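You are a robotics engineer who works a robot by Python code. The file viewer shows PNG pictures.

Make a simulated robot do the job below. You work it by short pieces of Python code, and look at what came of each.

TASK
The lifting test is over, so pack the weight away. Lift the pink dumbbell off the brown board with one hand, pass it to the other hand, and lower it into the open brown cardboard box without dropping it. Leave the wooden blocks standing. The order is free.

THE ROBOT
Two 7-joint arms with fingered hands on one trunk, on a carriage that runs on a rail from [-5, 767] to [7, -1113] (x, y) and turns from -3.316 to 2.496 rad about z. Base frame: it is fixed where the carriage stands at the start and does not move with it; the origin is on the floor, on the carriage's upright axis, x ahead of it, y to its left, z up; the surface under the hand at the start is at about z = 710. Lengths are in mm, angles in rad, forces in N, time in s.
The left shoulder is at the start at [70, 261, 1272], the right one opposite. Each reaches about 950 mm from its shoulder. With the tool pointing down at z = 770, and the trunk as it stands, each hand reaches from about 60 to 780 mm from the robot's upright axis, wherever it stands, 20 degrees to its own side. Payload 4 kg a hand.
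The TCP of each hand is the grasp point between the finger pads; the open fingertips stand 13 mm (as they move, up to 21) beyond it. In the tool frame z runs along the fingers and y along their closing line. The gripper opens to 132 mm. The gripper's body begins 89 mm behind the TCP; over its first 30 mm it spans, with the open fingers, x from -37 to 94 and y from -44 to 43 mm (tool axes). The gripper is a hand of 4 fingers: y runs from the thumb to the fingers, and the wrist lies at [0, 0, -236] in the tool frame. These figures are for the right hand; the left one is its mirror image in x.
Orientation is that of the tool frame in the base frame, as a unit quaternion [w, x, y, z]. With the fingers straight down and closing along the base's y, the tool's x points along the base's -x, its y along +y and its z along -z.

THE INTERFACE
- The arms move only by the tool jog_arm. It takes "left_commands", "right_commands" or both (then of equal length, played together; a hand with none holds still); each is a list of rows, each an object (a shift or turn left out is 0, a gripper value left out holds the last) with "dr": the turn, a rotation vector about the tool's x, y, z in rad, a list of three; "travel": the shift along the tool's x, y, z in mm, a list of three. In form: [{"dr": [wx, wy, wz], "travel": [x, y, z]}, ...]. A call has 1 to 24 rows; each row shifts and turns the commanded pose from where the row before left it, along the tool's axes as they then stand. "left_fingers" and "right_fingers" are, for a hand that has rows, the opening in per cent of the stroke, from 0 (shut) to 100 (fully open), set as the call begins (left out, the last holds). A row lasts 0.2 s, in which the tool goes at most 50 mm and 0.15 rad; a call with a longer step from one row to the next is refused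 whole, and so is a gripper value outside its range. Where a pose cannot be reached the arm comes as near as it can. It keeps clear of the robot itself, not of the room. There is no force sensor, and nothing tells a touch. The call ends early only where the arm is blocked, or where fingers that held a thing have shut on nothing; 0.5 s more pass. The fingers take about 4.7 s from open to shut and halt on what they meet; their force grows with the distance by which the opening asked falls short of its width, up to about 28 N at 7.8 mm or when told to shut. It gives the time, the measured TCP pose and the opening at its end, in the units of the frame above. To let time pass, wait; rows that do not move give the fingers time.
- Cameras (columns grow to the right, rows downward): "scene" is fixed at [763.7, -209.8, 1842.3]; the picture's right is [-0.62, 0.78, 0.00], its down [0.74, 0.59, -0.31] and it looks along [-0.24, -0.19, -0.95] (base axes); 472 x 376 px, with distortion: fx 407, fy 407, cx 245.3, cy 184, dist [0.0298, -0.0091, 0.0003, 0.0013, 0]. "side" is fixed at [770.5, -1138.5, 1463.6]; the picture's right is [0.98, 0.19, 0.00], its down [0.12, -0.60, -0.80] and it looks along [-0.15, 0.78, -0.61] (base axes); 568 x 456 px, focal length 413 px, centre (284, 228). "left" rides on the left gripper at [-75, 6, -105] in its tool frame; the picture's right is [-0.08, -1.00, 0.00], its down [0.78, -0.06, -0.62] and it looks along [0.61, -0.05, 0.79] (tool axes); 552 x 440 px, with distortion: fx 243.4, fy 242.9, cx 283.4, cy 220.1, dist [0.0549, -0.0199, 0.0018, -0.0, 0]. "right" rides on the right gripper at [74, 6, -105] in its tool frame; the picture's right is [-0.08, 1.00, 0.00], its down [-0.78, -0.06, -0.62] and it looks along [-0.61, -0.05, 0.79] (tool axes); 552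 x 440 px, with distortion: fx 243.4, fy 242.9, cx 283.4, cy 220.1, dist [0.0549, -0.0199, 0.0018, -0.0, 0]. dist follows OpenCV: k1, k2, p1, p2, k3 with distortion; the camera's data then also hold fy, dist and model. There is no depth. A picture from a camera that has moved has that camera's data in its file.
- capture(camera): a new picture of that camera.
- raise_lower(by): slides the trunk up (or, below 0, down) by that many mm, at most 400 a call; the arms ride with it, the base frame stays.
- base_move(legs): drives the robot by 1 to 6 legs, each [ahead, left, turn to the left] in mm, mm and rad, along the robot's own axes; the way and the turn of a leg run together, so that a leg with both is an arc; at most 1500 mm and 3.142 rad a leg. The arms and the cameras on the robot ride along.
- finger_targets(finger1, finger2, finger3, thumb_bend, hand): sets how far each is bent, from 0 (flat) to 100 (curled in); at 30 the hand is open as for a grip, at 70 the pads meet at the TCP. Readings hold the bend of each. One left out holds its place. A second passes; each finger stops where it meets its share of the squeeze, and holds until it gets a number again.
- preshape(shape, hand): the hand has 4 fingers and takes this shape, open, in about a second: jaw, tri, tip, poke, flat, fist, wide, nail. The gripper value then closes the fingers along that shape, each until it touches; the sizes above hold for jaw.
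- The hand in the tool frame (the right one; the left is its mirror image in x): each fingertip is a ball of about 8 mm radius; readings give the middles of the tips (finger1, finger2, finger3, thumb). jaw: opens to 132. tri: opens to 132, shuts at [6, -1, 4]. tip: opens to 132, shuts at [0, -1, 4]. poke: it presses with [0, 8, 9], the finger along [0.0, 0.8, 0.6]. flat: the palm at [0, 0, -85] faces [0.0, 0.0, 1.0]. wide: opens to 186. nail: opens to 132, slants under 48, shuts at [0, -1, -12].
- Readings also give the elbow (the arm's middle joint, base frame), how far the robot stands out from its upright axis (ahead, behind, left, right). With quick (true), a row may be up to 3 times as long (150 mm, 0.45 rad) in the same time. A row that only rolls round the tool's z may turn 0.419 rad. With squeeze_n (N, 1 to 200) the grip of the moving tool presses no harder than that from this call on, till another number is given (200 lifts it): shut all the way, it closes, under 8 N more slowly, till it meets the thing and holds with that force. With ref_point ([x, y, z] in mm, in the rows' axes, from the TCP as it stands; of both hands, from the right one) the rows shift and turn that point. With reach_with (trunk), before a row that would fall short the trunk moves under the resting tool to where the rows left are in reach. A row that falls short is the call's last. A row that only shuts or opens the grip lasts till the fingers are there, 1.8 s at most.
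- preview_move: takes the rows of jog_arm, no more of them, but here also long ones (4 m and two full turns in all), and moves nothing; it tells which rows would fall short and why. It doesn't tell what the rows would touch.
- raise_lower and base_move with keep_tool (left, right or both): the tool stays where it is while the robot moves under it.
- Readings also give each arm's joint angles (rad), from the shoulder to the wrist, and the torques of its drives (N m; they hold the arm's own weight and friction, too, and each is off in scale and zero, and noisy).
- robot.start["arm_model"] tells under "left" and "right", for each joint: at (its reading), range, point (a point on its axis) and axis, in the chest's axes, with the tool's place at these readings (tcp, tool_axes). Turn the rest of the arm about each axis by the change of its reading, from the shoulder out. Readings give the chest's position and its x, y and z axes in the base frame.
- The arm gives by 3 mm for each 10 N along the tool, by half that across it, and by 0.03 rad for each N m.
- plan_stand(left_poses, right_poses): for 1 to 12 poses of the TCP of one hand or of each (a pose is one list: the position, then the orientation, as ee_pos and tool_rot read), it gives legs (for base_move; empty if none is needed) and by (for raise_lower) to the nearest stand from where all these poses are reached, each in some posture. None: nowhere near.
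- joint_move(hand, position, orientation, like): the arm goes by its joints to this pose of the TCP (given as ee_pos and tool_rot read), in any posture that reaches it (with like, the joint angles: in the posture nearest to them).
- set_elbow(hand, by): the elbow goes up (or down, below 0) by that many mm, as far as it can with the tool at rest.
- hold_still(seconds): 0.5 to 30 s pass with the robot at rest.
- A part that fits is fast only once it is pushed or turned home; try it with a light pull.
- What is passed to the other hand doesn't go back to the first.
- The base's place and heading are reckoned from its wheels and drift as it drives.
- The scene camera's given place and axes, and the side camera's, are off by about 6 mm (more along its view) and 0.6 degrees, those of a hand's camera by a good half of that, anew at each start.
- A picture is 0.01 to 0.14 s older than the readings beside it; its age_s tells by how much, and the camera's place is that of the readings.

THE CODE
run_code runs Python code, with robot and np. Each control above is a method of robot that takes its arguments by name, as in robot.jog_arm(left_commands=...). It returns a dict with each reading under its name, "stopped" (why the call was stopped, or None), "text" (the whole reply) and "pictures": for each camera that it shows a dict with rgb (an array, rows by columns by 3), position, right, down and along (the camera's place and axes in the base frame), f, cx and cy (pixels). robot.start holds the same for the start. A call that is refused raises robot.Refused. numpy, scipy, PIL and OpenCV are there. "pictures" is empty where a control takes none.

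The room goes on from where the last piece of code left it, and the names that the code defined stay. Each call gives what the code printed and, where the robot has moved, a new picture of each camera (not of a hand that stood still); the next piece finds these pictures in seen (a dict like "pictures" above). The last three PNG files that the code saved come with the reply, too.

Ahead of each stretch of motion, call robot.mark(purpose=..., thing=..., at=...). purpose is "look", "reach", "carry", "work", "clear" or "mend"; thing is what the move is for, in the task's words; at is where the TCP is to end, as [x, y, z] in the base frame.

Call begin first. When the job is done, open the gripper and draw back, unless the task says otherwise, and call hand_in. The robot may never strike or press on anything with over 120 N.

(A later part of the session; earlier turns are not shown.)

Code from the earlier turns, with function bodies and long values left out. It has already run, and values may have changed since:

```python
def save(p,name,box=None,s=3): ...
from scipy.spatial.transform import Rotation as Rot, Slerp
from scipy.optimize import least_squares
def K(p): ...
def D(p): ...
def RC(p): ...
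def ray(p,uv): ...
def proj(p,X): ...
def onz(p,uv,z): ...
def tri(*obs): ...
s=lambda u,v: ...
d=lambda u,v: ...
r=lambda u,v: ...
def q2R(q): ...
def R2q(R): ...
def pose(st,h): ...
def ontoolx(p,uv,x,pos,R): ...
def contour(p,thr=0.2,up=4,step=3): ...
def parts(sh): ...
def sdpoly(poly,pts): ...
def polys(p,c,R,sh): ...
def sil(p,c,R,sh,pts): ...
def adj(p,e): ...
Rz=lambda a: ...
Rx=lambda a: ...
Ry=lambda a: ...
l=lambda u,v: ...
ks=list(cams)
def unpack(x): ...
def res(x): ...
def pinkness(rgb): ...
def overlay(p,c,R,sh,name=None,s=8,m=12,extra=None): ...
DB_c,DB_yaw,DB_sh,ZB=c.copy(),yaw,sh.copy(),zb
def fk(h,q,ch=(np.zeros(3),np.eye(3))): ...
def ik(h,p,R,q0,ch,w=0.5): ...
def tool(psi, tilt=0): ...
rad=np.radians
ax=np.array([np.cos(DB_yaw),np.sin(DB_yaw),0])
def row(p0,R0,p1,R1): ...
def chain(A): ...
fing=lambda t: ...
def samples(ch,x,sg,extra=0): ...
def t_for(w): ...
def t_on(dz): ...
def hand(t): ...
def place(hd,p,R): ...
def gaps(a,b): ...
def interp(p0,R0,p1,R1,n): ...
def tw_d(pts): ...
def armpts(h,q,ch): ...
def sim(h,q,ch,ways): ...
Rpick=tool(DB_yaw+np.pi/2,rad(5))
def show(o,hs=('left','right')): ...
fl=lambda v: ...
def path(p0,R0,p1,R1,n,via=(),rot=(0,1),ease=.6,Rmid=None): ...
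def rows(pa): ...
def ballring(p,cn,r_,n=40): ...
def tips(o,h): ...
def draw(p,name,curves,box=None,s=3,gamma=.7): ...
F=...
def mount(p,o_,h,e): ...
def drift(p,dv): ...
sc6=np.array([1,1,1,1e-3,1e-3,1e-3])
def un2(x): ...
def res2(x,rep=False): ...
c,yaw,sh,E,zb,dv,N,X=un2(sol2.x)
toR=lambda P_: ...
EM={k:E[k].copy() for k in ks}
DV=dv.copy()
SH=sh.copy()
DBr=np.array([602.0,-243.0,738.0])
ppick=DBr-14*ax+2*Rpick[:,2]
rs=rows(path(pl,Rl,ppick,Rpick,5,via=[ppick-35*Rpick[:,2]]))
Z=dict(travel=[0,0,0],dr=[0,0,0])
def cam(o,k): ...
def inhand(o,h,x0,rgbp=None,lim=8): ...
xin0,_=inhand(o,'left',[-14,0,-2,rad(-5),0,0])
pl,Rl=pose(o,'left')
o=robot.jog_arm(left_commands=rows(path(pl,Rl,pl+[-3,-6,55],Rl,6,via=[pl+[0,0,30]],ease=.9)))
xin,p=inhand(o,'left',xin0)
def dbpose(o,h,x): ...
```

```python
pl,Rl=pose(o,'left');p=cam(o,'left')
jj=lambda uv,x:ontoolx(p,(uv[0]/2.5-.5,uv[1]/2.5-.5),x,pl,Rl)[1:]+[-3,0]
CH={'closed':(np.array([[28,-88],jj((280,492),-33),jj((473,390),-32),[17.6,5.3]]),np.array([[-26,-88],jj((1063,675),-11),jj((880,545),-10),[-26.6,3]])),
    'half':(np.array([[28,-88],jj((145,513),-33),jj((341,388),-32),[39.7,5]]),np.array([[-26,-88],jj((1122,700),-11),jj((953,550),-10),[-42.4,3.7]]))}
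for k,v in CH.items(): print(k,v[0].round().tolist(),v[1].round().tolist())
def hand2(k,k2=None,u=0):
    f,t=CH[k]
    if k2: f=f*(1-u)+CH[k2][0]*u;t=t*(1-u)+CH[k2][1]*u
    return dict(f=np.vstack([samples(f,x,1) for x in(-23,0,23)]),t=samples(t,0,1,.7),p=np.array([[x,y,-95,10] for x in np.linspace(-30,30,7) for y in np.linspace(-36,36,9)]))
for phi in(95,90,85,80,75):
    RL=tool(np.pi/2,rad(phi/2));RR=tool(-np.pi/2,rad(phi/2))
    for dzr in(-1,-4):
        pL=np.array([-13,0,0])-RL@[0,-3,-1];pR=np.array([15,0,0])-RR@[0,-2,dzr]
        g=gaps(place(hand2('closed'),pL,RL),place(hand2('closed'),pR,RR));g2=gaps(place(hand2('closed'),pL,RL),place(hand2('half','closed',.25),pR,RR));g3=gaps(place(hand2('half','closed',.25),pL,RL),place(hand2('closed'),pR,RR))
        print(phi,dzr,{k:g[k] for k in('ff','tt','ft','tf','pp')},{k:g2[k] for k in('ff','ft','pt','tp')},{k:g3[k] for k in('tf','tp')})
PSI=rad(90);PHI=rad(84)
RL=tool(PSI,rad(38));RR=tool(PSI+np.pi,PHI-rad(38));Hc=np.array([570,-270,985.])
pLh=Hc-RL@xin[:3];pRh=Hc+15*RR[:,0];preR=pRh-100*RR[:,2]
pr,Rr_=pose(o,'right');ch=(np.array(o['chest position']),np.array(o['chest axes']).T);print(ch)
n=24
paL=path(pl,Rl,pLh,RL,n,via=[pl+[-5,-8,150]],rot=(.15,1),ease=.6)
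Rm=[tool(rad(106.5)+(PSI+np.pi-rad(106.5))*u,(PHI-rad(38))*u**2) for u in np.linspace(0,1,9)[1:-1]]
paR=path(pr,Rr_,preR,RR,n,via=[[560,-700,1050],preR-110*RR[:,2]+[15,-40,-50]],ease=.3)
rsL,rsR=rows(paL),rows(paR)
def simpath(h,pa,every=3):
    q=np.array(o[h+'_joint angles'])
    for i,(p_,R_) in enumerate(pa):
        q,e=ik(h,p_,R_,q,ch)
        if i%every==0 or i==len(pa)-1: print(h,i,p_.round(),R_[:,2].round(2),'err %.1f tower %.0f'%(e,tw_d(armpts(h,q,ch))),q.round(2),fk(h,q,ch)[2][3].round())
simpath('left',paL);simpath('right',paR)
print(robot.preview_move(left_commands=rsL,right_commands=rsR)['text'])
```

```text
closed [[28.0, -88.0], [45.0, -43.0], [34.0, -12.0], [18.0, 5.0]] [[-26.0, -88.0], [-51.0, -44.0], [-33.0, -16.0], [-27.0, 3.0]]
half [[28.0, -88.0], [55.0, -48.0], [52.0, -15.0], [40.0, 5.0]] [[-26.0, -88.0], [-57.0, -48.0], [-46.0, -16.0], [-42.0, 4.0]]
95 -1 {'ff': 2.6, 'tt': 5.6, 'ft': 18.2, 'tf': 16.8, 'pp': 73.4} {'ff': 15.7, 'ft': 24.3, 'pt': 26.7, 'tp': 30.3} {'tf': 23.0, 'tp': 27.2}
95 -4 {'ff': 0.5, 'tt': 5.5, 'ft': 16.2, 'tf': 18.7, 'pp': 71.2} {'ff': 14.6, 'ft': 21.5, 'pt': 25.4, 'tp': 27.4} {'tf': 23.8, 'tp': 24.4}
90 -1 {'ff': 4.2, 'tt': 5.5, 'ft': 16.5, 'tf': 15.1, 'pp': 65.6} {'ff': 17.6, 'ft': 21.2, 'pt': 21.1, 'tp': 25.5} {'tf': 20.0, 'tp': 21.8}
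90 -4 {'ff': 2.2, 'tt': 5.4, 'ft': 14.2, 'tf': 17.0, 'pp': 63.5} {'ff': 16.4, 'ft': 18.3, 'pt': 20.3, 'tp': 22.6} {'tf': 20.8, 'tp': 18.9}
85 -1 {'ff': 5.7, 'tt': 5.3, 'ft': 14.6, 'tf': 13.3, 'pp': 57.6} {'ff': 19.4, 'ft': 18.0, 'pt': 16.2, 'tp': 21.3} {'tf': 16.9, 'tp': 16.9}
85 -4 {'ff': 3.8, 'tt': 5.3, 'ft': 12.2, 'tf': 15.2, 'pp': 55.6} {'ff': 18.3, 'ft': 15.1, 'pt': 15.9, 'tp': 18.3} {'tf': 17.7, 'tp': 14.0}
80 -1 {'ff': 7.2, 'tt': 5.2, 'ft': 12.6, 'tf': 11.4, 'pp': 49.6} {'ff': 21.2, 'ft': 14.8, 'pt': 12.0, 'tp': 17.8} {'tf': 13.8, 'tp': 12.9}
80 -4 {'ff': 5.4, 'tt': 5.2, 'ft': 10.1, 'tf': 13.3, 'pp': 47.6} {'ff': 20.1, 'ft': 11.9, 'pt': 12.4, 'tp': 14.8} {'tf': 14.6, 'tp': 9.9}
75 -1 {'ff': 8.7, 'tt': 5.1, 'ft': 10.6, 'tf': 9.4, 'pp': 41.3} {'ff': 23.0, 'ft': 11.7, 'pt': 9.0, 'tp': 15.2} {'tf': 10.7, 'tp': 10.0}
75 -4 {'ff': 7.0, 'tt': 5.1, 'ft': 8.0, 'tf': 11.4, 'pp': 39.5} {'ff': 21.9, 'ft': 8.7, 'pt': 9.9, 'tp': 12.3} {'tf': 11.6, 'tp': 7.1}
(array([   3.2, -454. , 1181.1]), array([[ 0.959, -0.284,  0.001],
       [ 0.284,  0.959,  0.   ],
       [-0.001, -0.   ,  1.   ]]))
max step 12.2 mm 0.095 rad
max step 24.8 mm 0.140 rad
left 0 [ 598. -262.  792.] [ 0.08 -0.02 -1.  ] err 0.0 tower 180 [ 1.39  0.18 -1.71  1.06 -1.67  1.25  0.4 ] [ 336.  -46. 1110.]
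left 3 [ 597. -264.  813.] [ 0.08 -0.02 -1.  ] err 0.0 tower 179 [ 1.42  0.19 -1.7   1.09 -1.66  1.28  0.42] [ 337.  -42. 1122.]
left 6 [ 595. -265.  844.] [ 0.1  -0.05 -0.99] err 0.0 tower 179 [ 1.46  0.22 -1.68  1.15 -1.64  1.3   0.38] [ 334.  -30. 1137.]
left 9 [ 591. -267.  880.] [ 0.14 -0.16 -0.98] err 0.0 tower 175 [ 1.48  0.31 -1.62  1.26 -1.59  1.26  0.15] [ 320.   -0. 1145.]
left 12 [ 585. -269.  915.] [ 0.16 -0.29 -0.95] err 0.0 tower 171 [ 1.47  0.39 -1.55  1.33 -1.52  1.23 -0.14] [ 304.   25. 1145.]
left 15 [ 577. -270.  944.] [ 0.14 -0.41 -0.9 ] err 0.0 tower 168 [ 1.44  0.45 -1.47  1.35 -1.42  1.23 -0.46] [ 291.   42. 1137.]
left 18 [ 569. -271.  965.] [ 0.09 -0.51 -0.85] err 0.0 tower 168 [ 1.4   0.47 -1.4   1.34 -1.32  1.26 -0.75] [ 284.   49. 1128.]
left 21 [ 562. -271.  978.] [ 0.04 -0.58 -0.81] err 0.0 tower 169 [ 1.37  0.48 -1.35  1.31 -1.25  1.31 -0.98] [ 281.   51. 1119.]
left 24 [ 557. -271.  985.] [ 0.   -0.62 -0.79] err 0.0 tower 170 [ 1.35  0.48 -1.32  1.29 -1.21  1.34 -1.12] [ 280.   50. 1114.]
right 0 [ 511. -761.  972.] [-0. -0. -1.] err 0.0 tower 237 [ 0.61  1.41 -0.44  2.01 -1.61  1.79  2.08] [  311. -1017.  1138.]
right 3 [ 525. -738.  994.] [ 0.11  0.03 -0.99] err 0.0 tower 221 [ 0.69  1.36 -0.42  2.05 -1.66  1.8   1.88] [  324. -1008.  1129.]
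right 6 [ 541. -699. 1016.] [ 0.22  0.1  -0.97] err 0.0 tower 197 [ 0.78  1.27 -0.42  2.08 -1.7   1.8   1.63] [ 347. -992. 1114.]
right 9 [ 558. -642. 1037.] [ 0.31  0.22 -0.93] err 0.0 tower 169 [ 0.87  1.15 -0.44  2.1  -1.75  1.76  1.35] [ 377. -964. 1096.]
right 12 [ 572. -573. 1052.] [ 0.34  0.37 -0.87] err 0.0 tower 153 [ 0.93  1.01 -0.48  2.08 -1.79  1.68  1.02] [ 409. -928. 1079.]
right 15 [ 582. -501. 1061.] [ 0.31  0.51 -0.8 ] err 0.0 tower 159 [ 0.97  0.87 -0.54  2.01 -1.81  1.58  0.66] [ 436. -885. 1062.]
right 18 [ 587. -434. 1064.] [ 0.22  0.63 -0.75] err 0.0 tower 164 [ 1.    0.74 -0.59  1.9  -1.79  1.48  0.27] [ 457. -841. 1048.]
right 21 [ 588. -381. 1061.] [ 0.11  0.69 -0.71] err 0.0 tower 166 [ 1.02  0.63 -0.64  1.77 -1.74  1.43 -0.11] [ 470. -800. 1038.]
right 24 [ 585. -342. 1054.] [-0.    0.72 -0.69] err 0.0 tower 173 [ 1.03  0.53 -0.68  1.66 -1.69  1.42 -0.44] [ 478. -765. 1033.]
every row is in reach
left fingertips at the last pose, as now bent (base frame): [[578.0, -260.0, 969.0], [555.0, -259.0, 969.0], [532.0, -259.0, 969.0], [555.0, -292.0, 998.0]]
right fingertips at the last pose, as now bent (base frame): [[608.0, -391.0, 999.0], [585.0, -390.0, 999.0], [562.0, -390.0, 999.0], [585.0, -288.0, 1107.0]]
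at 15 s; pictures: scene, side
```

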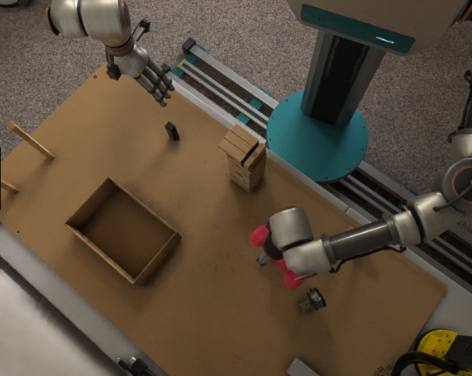

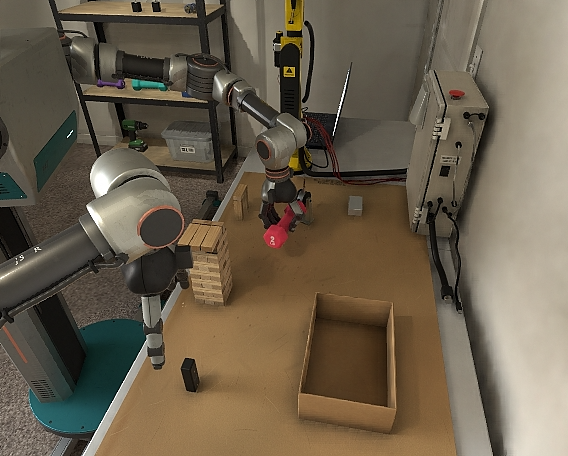

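```python
PHI=rad(80);RL=tool(PSI,rad(36));RR=tool(PSI+np.pi,PHI-rad(36))
pLh=Hc-RL@xin[:3];pRh=Hc+15*RR[:,0];preR=pRh-95*RR[:,2]
paL=path(pl,Rl,pLh,RL,n,via=[pl+[-5,-8,150]],rot=(.15,1),ease=.6)
paR=path(pr,Rr_,preR,RR,n,via=[[560,-700,1050],preR-110*RR[:,2]+[15,-40,-50]],ease=.3)
rsL,rsR=rows(paL),rows(paR)
robot.mark(purpose='carry',thing='pink dumbbell',at=fl(pLh))
o=robot.jog_arm(left_commands=rsL,right_commands=rsR,right_fingers=46);show(o);print(pLh,preR)
xin,p=inhand(o,'left',xin)
draw(p,'a.png',polys(p,*dbpose(o,'left',xin),SH)+[ballring(p,t,8) for t in tips(o,'left')],s=2)
p=cam(o,'right');draw(p,'b.png',polys(p,*dbpose(o,'left',xin),SH)+[ballring(p,t,8) for t in np.vstack([tips(o,'left'),tips(o,'right')])],s=2.5)
p=cam(o,'scene');draw(p,'c.png',polys(p,*dbpose(o,'left',xin),SH)+[ballring(p,t,8) for t in np.vstack([tips(o,'left'),tips(o,'right')])],box=(200,140,340,280),s=8)
```

```text
max step 12.2 mm 0.094 rad
max step 25.4 mm 0.140 rad
stopped None t 20.5 base [1.1, -452.3, 0.288] chest [3.7, -453.9, 1182.3]
left
  ee_pos=[555.7, -269.6, 985.8]
  tool_rot=[0.005, -0.001, 0.951, -0.308]
  grip_width=26.3
  bend=[63.0, 64.0, 64.0, 60.0]
  fingertips=[[-23.3, 18.6, 5.0], [0.1, 17.3, 5.4], [23.0, 17.0, 5.1], [0.4, -26.6, 3.0]]
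  joint angles=[1.379, 0.48, -1.353, 1.311, -1.22, 1.335, -1.096]
  joint torques=[26.11, 1.45, 10.78, 3.23, 2.31, -1.53, -0.2]
  elbow=[281.8, 54.1, 1123.3]
right
  ee_pos=[586.2, -334.9, 1053.2]
  tool_rot=[-0.374, 0.927, -0.002, 0.001]
  grip_width=60.6
  bend=[52.0, 52.0, 52.0, 52.0]
  fingertips=[[22.7, 37.4, 5.6], [0.1, 38.1, 4.7], [-22.8, 37.3, 5.0], [0.1, -40.7, 2.7]]
  joint angles=[1.066, 0.517, -0.709, 1.634, -1.707, 1.44, -0.417]
  joint torques=[19.79, 2.06, 7.19, 2.14, 0.95, -0.72, -0.29]
  elbow=[483.7, -758.9, 1038.6]
[ 556.662 -271.109  984.721] [ 585.    -335.993 1053.337]
left in hand [-13.374  -0.151  -0.601] [-2.911  1.889 -0.814] rms 0.80 284 415
at 20 s; pictures: scene, right, left, side, a.png, b.png, c.png
```

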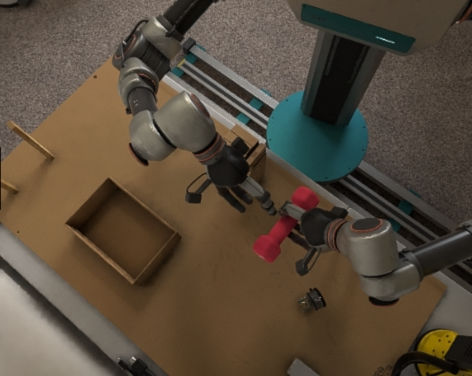

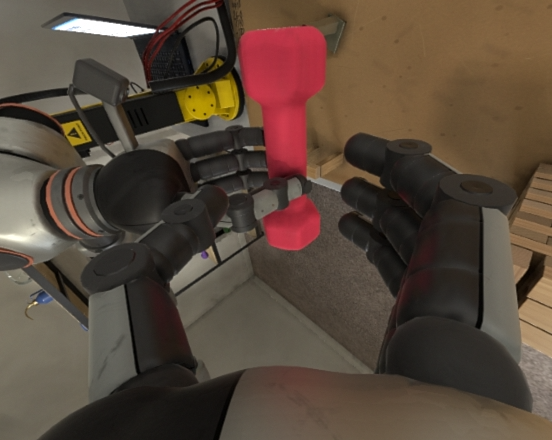

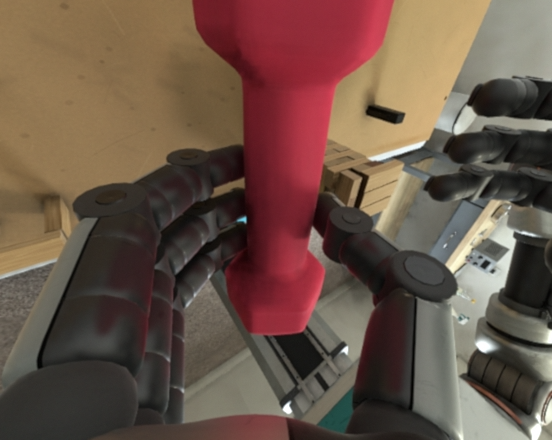

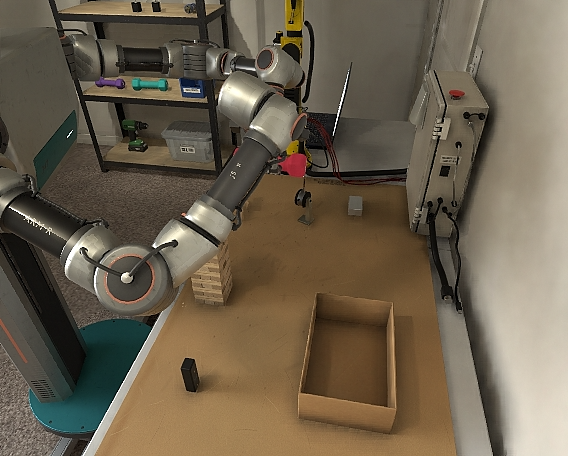

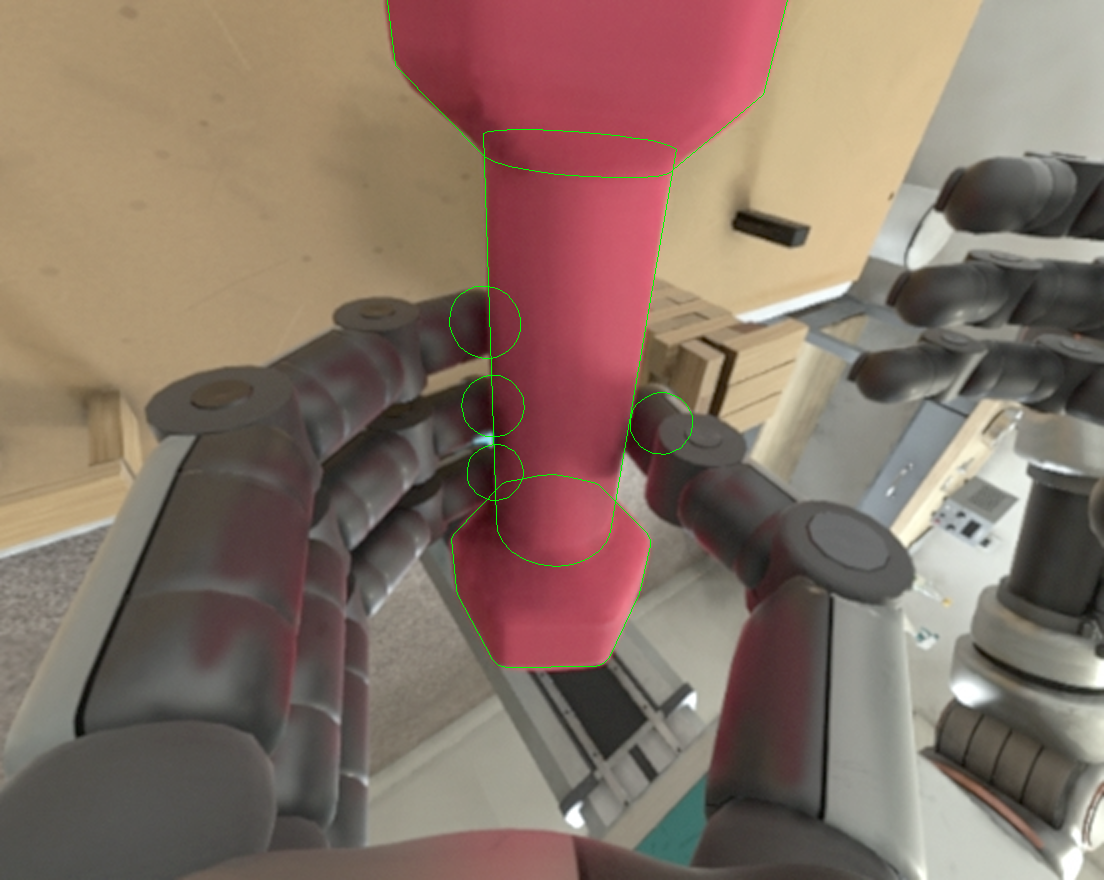

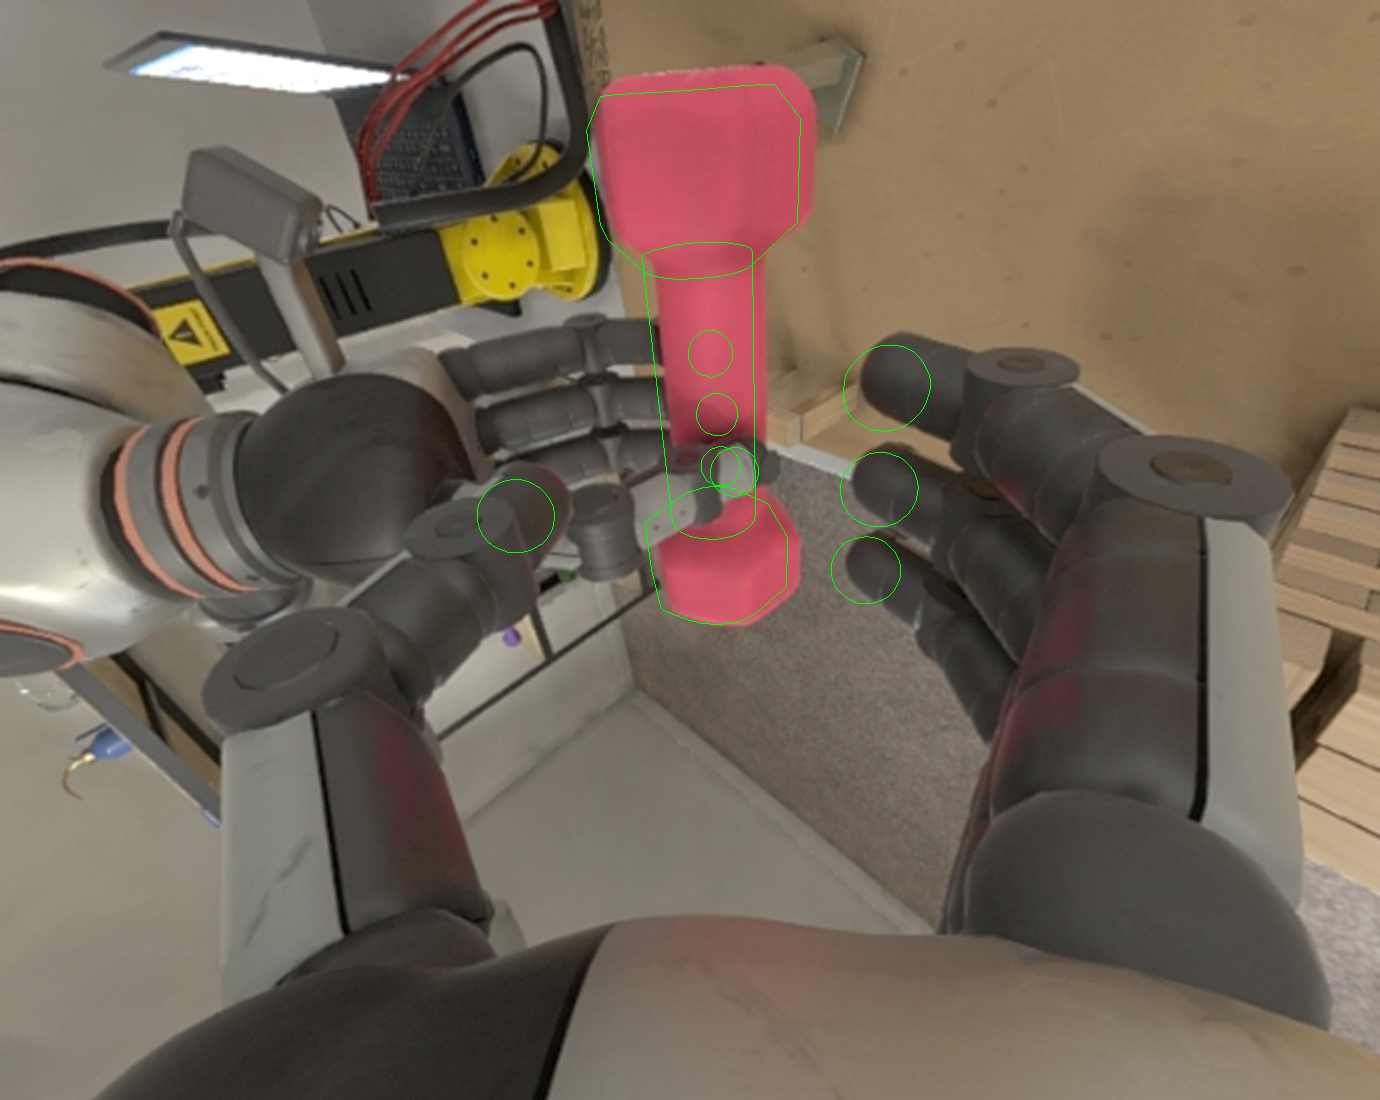

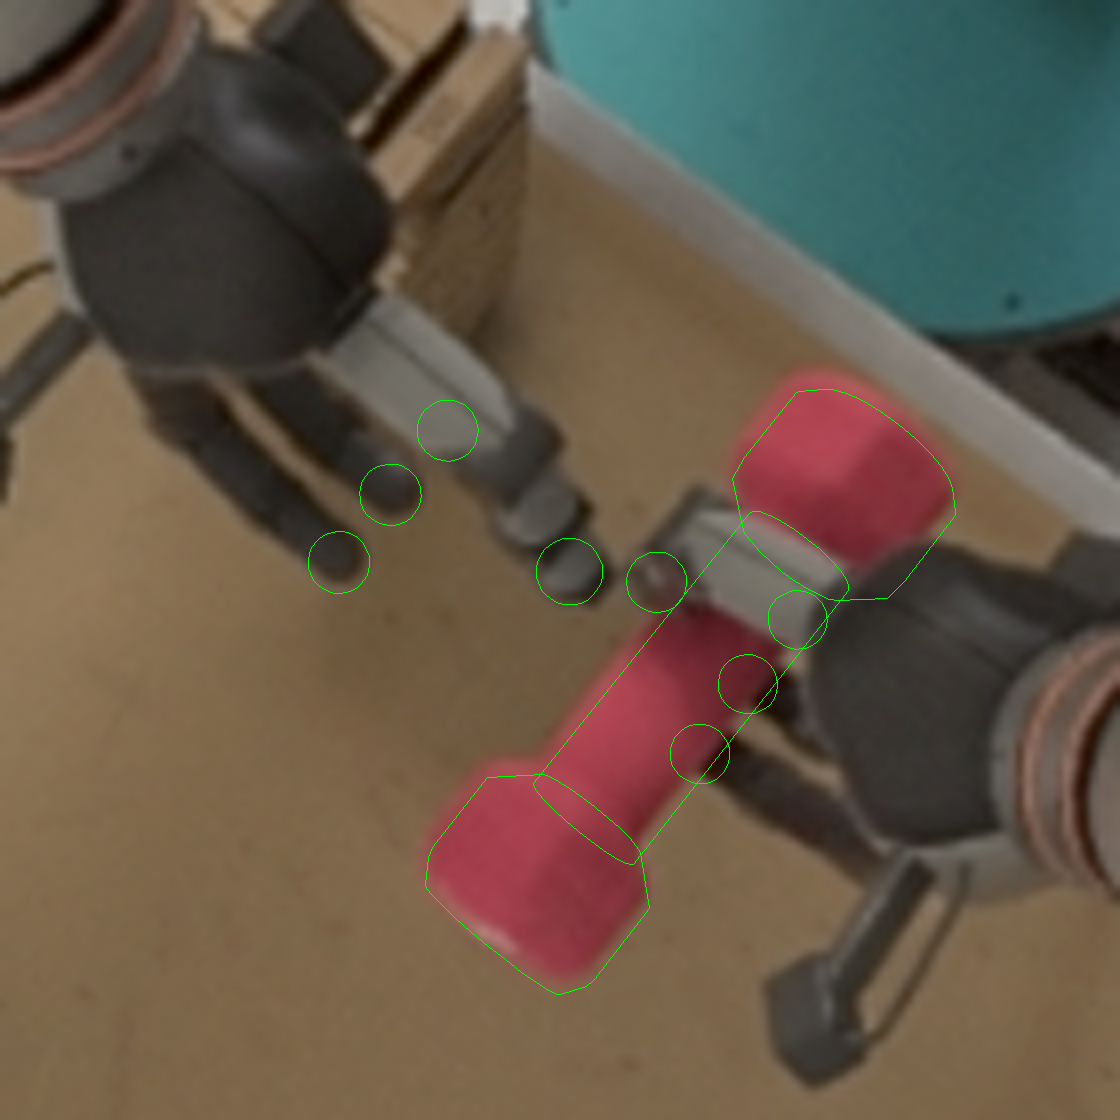

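```python
o5=o;P5={k:cam(o,k) for k in('left','right','scene')}
cD,RD=dbpose(o,'left',xin);pr,Rr_=pose(o,'right');pl,Rl=pose(o,'left')
xr0=np.r_[Rr_.T@(cD-pr),Rot.from_matrix(Rr_.T@RD).as_rotvec()]
CC={}
for k,p in P5.items():
    pts=contour(p,thr=.55,step=10 if k!='scene' else 4);x=np.zeros(3)
    for lm in(12,5,2):
        q=pts[abs(sil(p,cD+x,RD,SH,pts))<lm];x=least_squares(lambda y:np.r_[sil(p,cD+y,RD,SH,q),y/5],x,loss='soft_l1').x
    CC[k]=q;print(k,x,len(q))
tl_,tr_=tips(o,'left'),tips(o,'right')
TO=[('right','r',0,(905,377),2.5),('right','r',1,(892,482),2.5),('right','r',2,(880,565),2.5),('right','r',3,(530,503),2.5),('right','l',3,(752,467),2.5),
('left','r',0,(985,197),2),('left','r',1,(925,296),2),('left','r',2,(885,377),2),('left','l',3,(650,420),2),
('scene','r',0,(1600+337,1120+557),8),('scene','r',1,(1600+390,1120+487),8),('scene','r',3,(1600+575,1120+575),8)]
def res3(x,rep=False):
    cc={k:adj(p,x[6+6*i:12+6*i]*sc6) for i,(k,p) in enumerate(P5.items())};dl=x[24:27];out=[x[6:24]/np.tile([2.5,2.5,2.5,3,3,3],3),dl/1.5]
    for k in cc: out.append(sil(cc[k],cD+x[:3],Rot.from_rotvec(x[3:6]*1e-3).as_matrix()@RD,SH,CC[k])/2)
    for k,h,i,uv,s_ in TO:
        T=tr_[i] if h=='r' else tl_[i]+dl;o_,d_=ray(cc[k],np.array(uv)/s_-.5);e=(o_+d_*((T-o_)@d_))-T;out.append(e/1.5)
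        if rep: print(k,h,i,e.round(1))
    return np.concatenate(out)
res3(np.zeros(27),True)
so=least_squares(res3,np.zeros(27),loss='soft_l1');print(so.x.round(1));res3(so.x,True)
cD2=cD+so.x[:3];RD2=Rot.from_rotvec(so.x[3:6]*1e-3).as_matrix()@RD;dl=so.x[24:27]
print('centre',cD2,'axis',RD2[:,0],'in left',Rl.T@(cD2-pl-dl),'in right',Rr_.T@(cD2-pr),Rr_.T@RD2[:,0])
print('left thumb in right frame',[(Rr_.T@(pl+dl+Rl@np.r_[0,q]-pr)).round(1) for q in CH['closed'][1]])
draw(P5['right'],'a.png',[],box=(160,110,340,260),s=7)
```

```text
left [-0.066 -0.024 -0.03 ] 278
right [ 3.231 -5.163  0.254] 199
scene [-2.442 -2.84   0.634] 153
right r 0 [ 2.2 -2.5 -2.3]
right r 1 [ 1.7 -1.8 -2.1]
right r 2 [ 1.3 -2.3 -2.4]
right r 3 [ 1.8 -0.5 -3.6]
right l 3 [ 1.3 -3.9 -4.5]
left r 0 [ 0.5  0.5 -1.8]
left r 1 [-0.3  1.  -3. ]
left r 2 [-0.5  0.8 -2. ]
left l 3 [ 0.2  1.8 -2.4]
scene r 0 [-0.8 -1.3  0.4]
scene r 1 [-1.4 -1.3  0.5]
scene r 3 [-0.3  1.5 -0.1]
[-0.2 -2.1  1.7 -3.5 -1.6  3.4 -0.3 -2.   1.7 -0.5 -0.8  2.  -3.2  3.   1.2  1.2  2.  -1.   0.5  0.2 -0.1  0.5 -1.4 -0.5 -0.4 -1.  -0.9]
right r 0 [-0.6  0.   0.3]
right r 1 [-0.7  0.6  0.8]
right r 2 [-0.6  0.   0.6]
right r 3 [ 0.4 -0.2 -1. ]
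right l 3 [-0.5 -1.1 -0.6]
left r 0 [ 0.6 -0.2  0.3]
left r 1 [ 0.1  0.3 -0.9]
left r 2 [ 0. -0.  0.]
left l 3 [ 0.1  0.1 -0.3]
scene r 0 [ 0.7 -0.7 -0. ]
scene r 1 [ 0.1 -0.6  0.1]
scene r 3 [ 1.2  2.2 -0.5]
centre [ 568.893 -271.405  988.175] axis [-1.    -0.001  0.025] in left [-13.576  -2.578  -1.99 ] in right [-17.613  -0.542  90.823] [-1.    -0.013 -0.022]
left thumb in right frame [array([-32.2, -80.9,  52.6]), array([-31.6, -33.5,  35.4]), array([-31.3,  -8.7,  58.5]), array([-31.1,   8.8,  68.1])]
at 20 s; pictures: a.png
```

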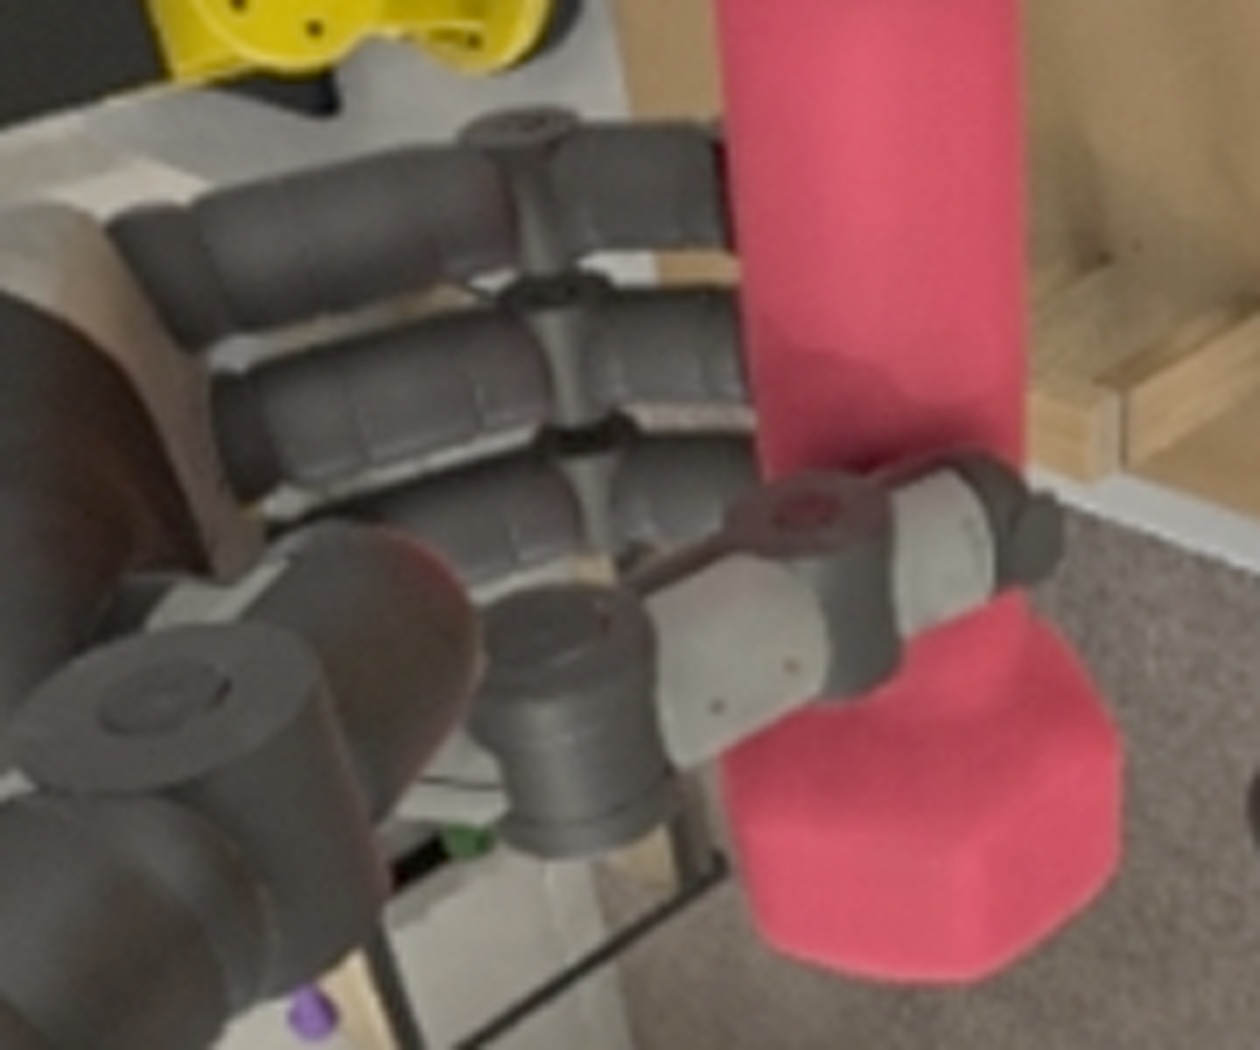

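```python
for i,k in enumerate(('left','right')):
    e=so.x[6+6*i:12+6*i]*sc6;R_=pose(o,k)[1];EM[k]=EM[k]+np.r_[R_.T@e[:3],R_.T@e[3:]]
RRg=Rr_@Rot.from_rotvec([0,-.022,.013]).as_matrix();pRg=cD2-RRg@[-14.5,-1.5,-3]
print(gaps(place(hand2('closed'),pl+dl,Rl),place(hand2('half','closed',.1),pRg,RRg)),gaps(place(hand2('closed'),pl+dl,Rl),place(hand2('closed'),pRg,RRg)))
rs=rows(path(pr,Rr_,pRg,RRg,9,ease=.8));pv=robot.preview_move(right_commands=rs);print(pv['text'])
robot.mark(purpose='reach',thing='pink dumbbell',at=fl(pRg))
if 'every row is in reach' in pv['text']:
    o=robot.jog_arm(right_commands=rs);show(o);print(pRg)
def views(o,cD,RD):
    T=np.vstack([tips(o,'left'),tips(o,'right')])
    for k,nm in(('left','a.png'),('right','b.png')):
        p=cam(o,k);draw(p,nm,polys(p,cD,RD,SH)+[ballring(p,t,8) for t in T],s=2.2)
    p=cam(o,'scene');draw(p,'c.png',[],box=(220,160,340,280),s=8)
views(o,cD2,RD2)
```

```text
{'ff': 21.8, 'ft': 12.7, 'fp': 95.0, 'tf': 24.5, 'tt': 7.6, 'tp': 15.7, 'pf': 99.0, 'pt': 10.0, 'pp': 46.6} {'ff': 4.5, 'ft': 11.1, 'fp': 95.0, 'tf': 11.2, 'tt': 7.5, 'tp': 15.7, 'pf': 95.1, 'pt': 16.0, 'pp': 46.6}
max step 15.2 mm 0.004 rad
every row is in reach
right fingertips at the last pose, as now bent (base frame): [[604.0, -296.0, 955.0], [581.0, -296.0, 956.0], [558.0, -296.0, 956.0], [583.0, -241.0, 1011.0]]
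stopped None t 23.5 base [1.1, -452.3, 0.288] chest [3.4, -453.1, 1181.0]
left
  ee_pos=[555.8, -269.5, 985.8]
  tool_rot=[0.004, -0.003, 0.951, -0.308]
  grip_width=26.2
  bend=[63.0, 64.0, 64.0, 60.0]
  fingertips=[[-22.8, 18.9, 6.4], [0.1, 17.3, 5.4], [23.0, 17.0, 5.1], [0.4, -26.6, 3.0]]
  joint angles=[1.381, 0.48, -1.353, 1.311, -1.22, 1.337, -1.094]
  joint torques=[26.39, 1.34, 10.48, 2.93, 2.35, -1.41, -0.16]
  elbow=[281.8, 54.1, 1123.3]
right
  ee_pos=[583.4, -272.0, 984.7]
  tool_rot=[-0.374, 0.927, 0.0, -0.009]
  grip_width=60.6
  bend=[52.0, 52.0, 52.0, 52.0]
  fingertips=[[22.7, 37.4, 5.6], [0.1, 38.1, 4.7], [-22.8, 37.3, 5.0], [0.1, -40.7, 2.7]]
  joint angles=[1.0, 0.391, -0.784, 1.531, -1.815, 1.335, -0.459]
  joint torques=[20.22, 1.86, 7.45, 3.69, 1.03, -0.71, -0.33]
  elbow=[473.6, -714.7, 1009.6]
[ 583.309 -270.382  984.62 ]
at 23 s; pictures: scene, right, side, a.png, b.png, c.png
```

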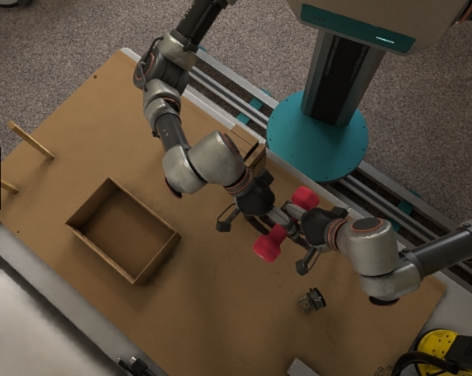

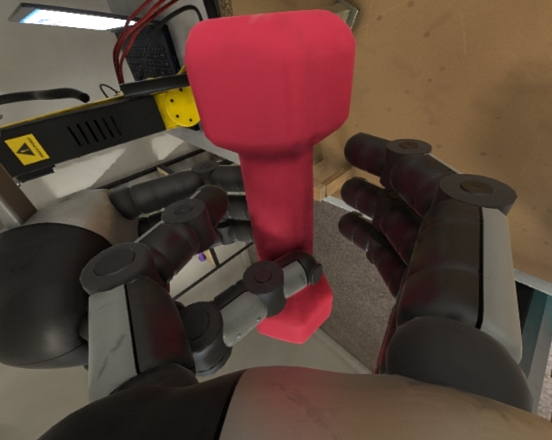

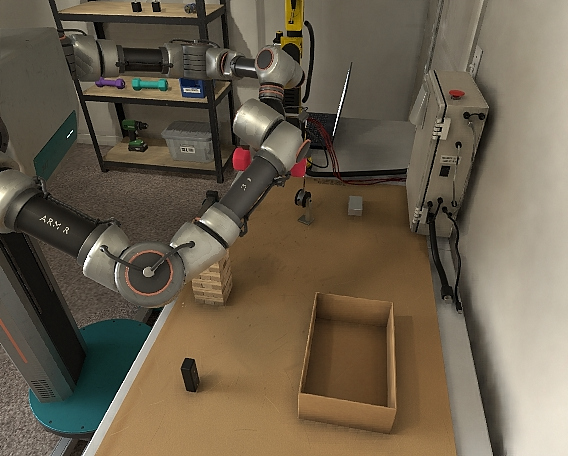

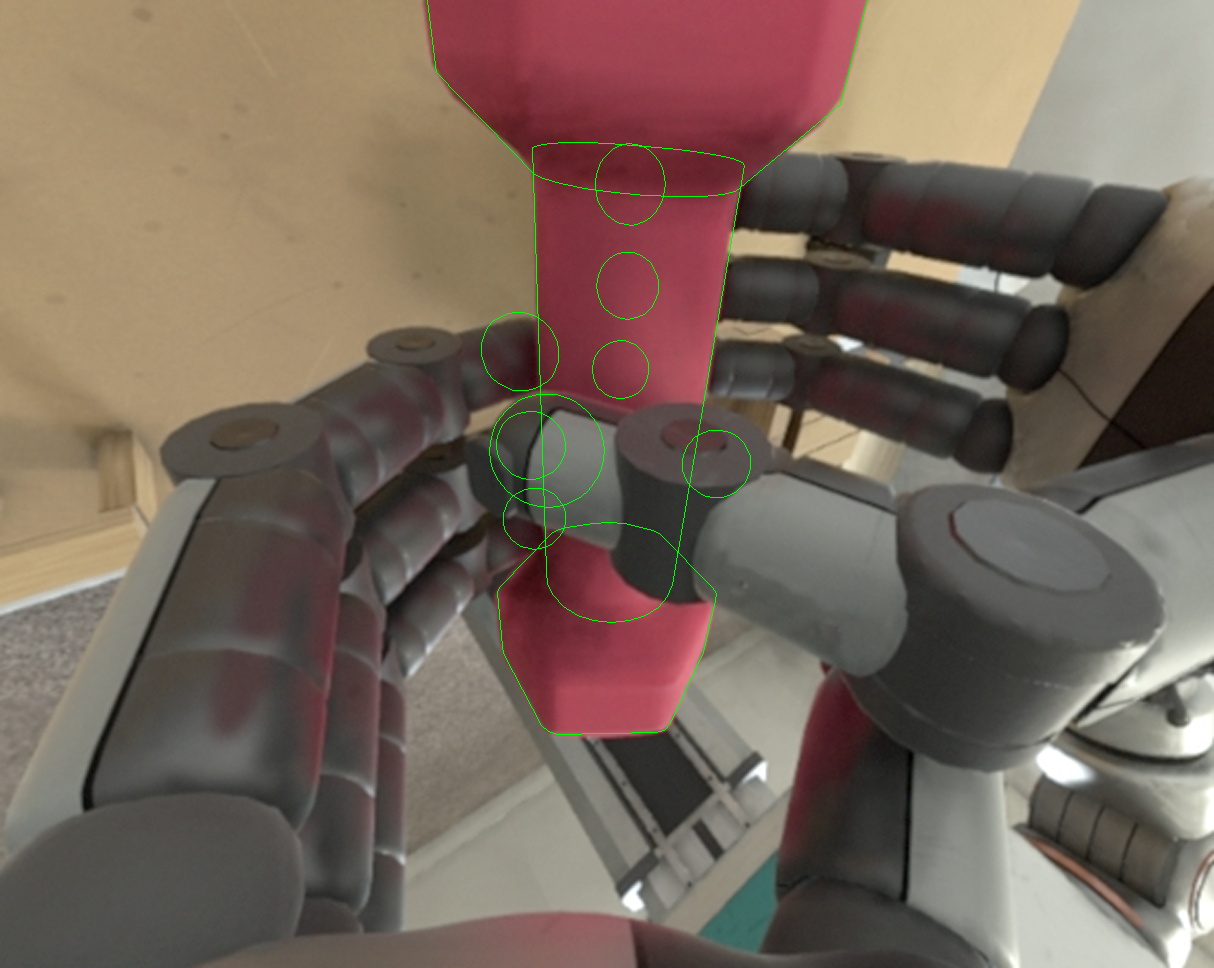

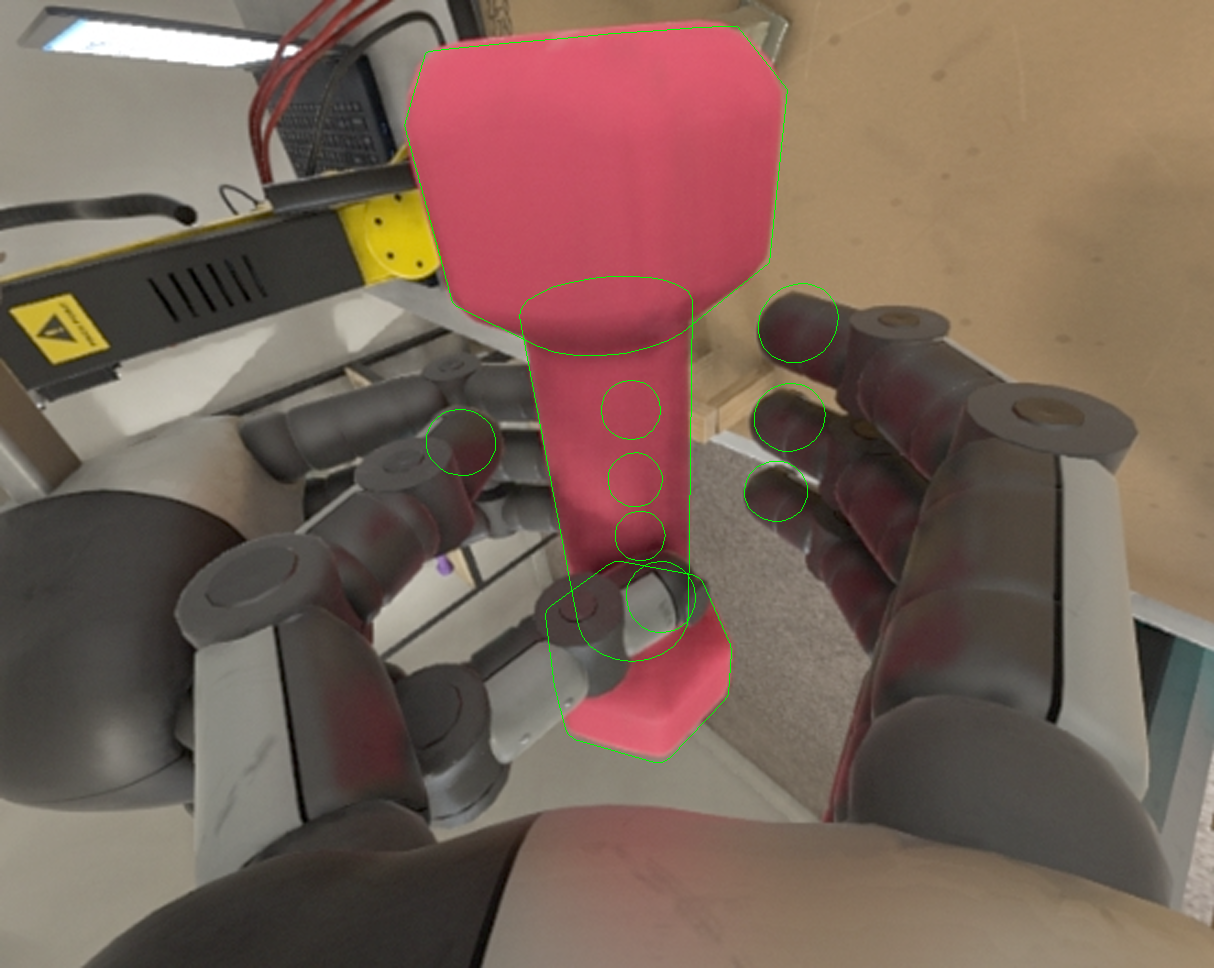

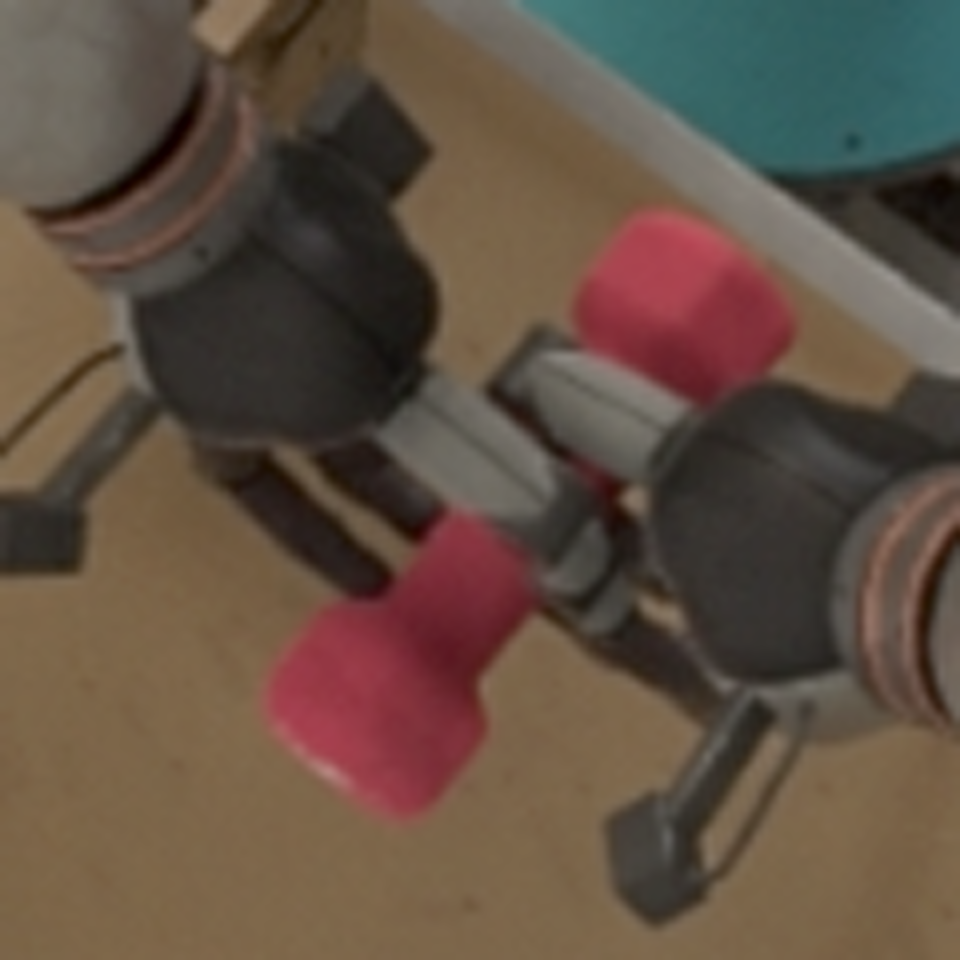

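```python
pr,Rr_=pose(o,'right')
xr,_=inhand(o,'right',np.r_[Rr_.T@(cD2-pr),Rot.from_matrix(Rr_.T@RD2@Rz(np.pi)).as_rotvec()])
o=robot.jog_arm(right_commands=[Z],right_fingers=0);show(o)
xr,_=inhand(o,'right',xr);xin,_=inhand(o,'left',xin)
views(o,*dbpose(o,'right',xr))
```

```text
right in hand [-13.969  -2.987  -0.981] [-76.45   -0.147   0.495] rms 0.67 303 490
stopped None t 25.5 base [1.1, -452.4, 0.288] chest [3.4, -453.1, 1181.0]
left
  ee_pos=[555.8, -270.1, 985.7]
  tool_rot=[0.004, -0.001, 0.951, -0.309]
  grip_width=26.2
  bend=[64.0, 64.0, 64.0, 60.0]
  fingertips=[[-23.5, 18.5, 5.9], [0.1, 17.3, 5.4], [23.0, 17.0, 5.1], [0.4, -26.6, 3.0]]
  joint angles=[1.381, 0.48, -1.353, 1.311, -1.22, 1.337, -1.094]
  joint torques=[26.47, 1.9, 10.49, 1.67, 2.14, -1.16, -0.15]
  elbow=[281.8, 54.1, 1123.3]
right
  ee_pos=[583.3, -271.8, 984.8]
  tool_rot=[-0.374, 0.927, 0.0, -0.009]
  grip_width=28.6
  bend=[62.0, 62.0, 63.0, 61.0]
  fingertips=[[23.1, 20.8, 4.9], [0.5, 21.2, 5.2], [-22.9, 21.1, 5.0], [0.3, -23.9, 2.8]]
  joint angles=[1.0, 0.391, -0.784, 1.531, -1.815, 1.337, -0.457]
  joint torques=[19.65, 1.47, 7.56, 3.16, 0.9, -0.55, -0.29]
  elbow=[474.0, -711.5, 1005.8]
right in hand [-13.872  -2.155  -1.598] [-76.11   -0.014   0.821] rms 0.74 303 531
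left in hand [-13.26   -3.017  -0.804] [-3.609  1.773 -0.61 ] rms 0.80 235 453
at 26 s; pictures: scene, right, side, a.png, b.png, c.png
```

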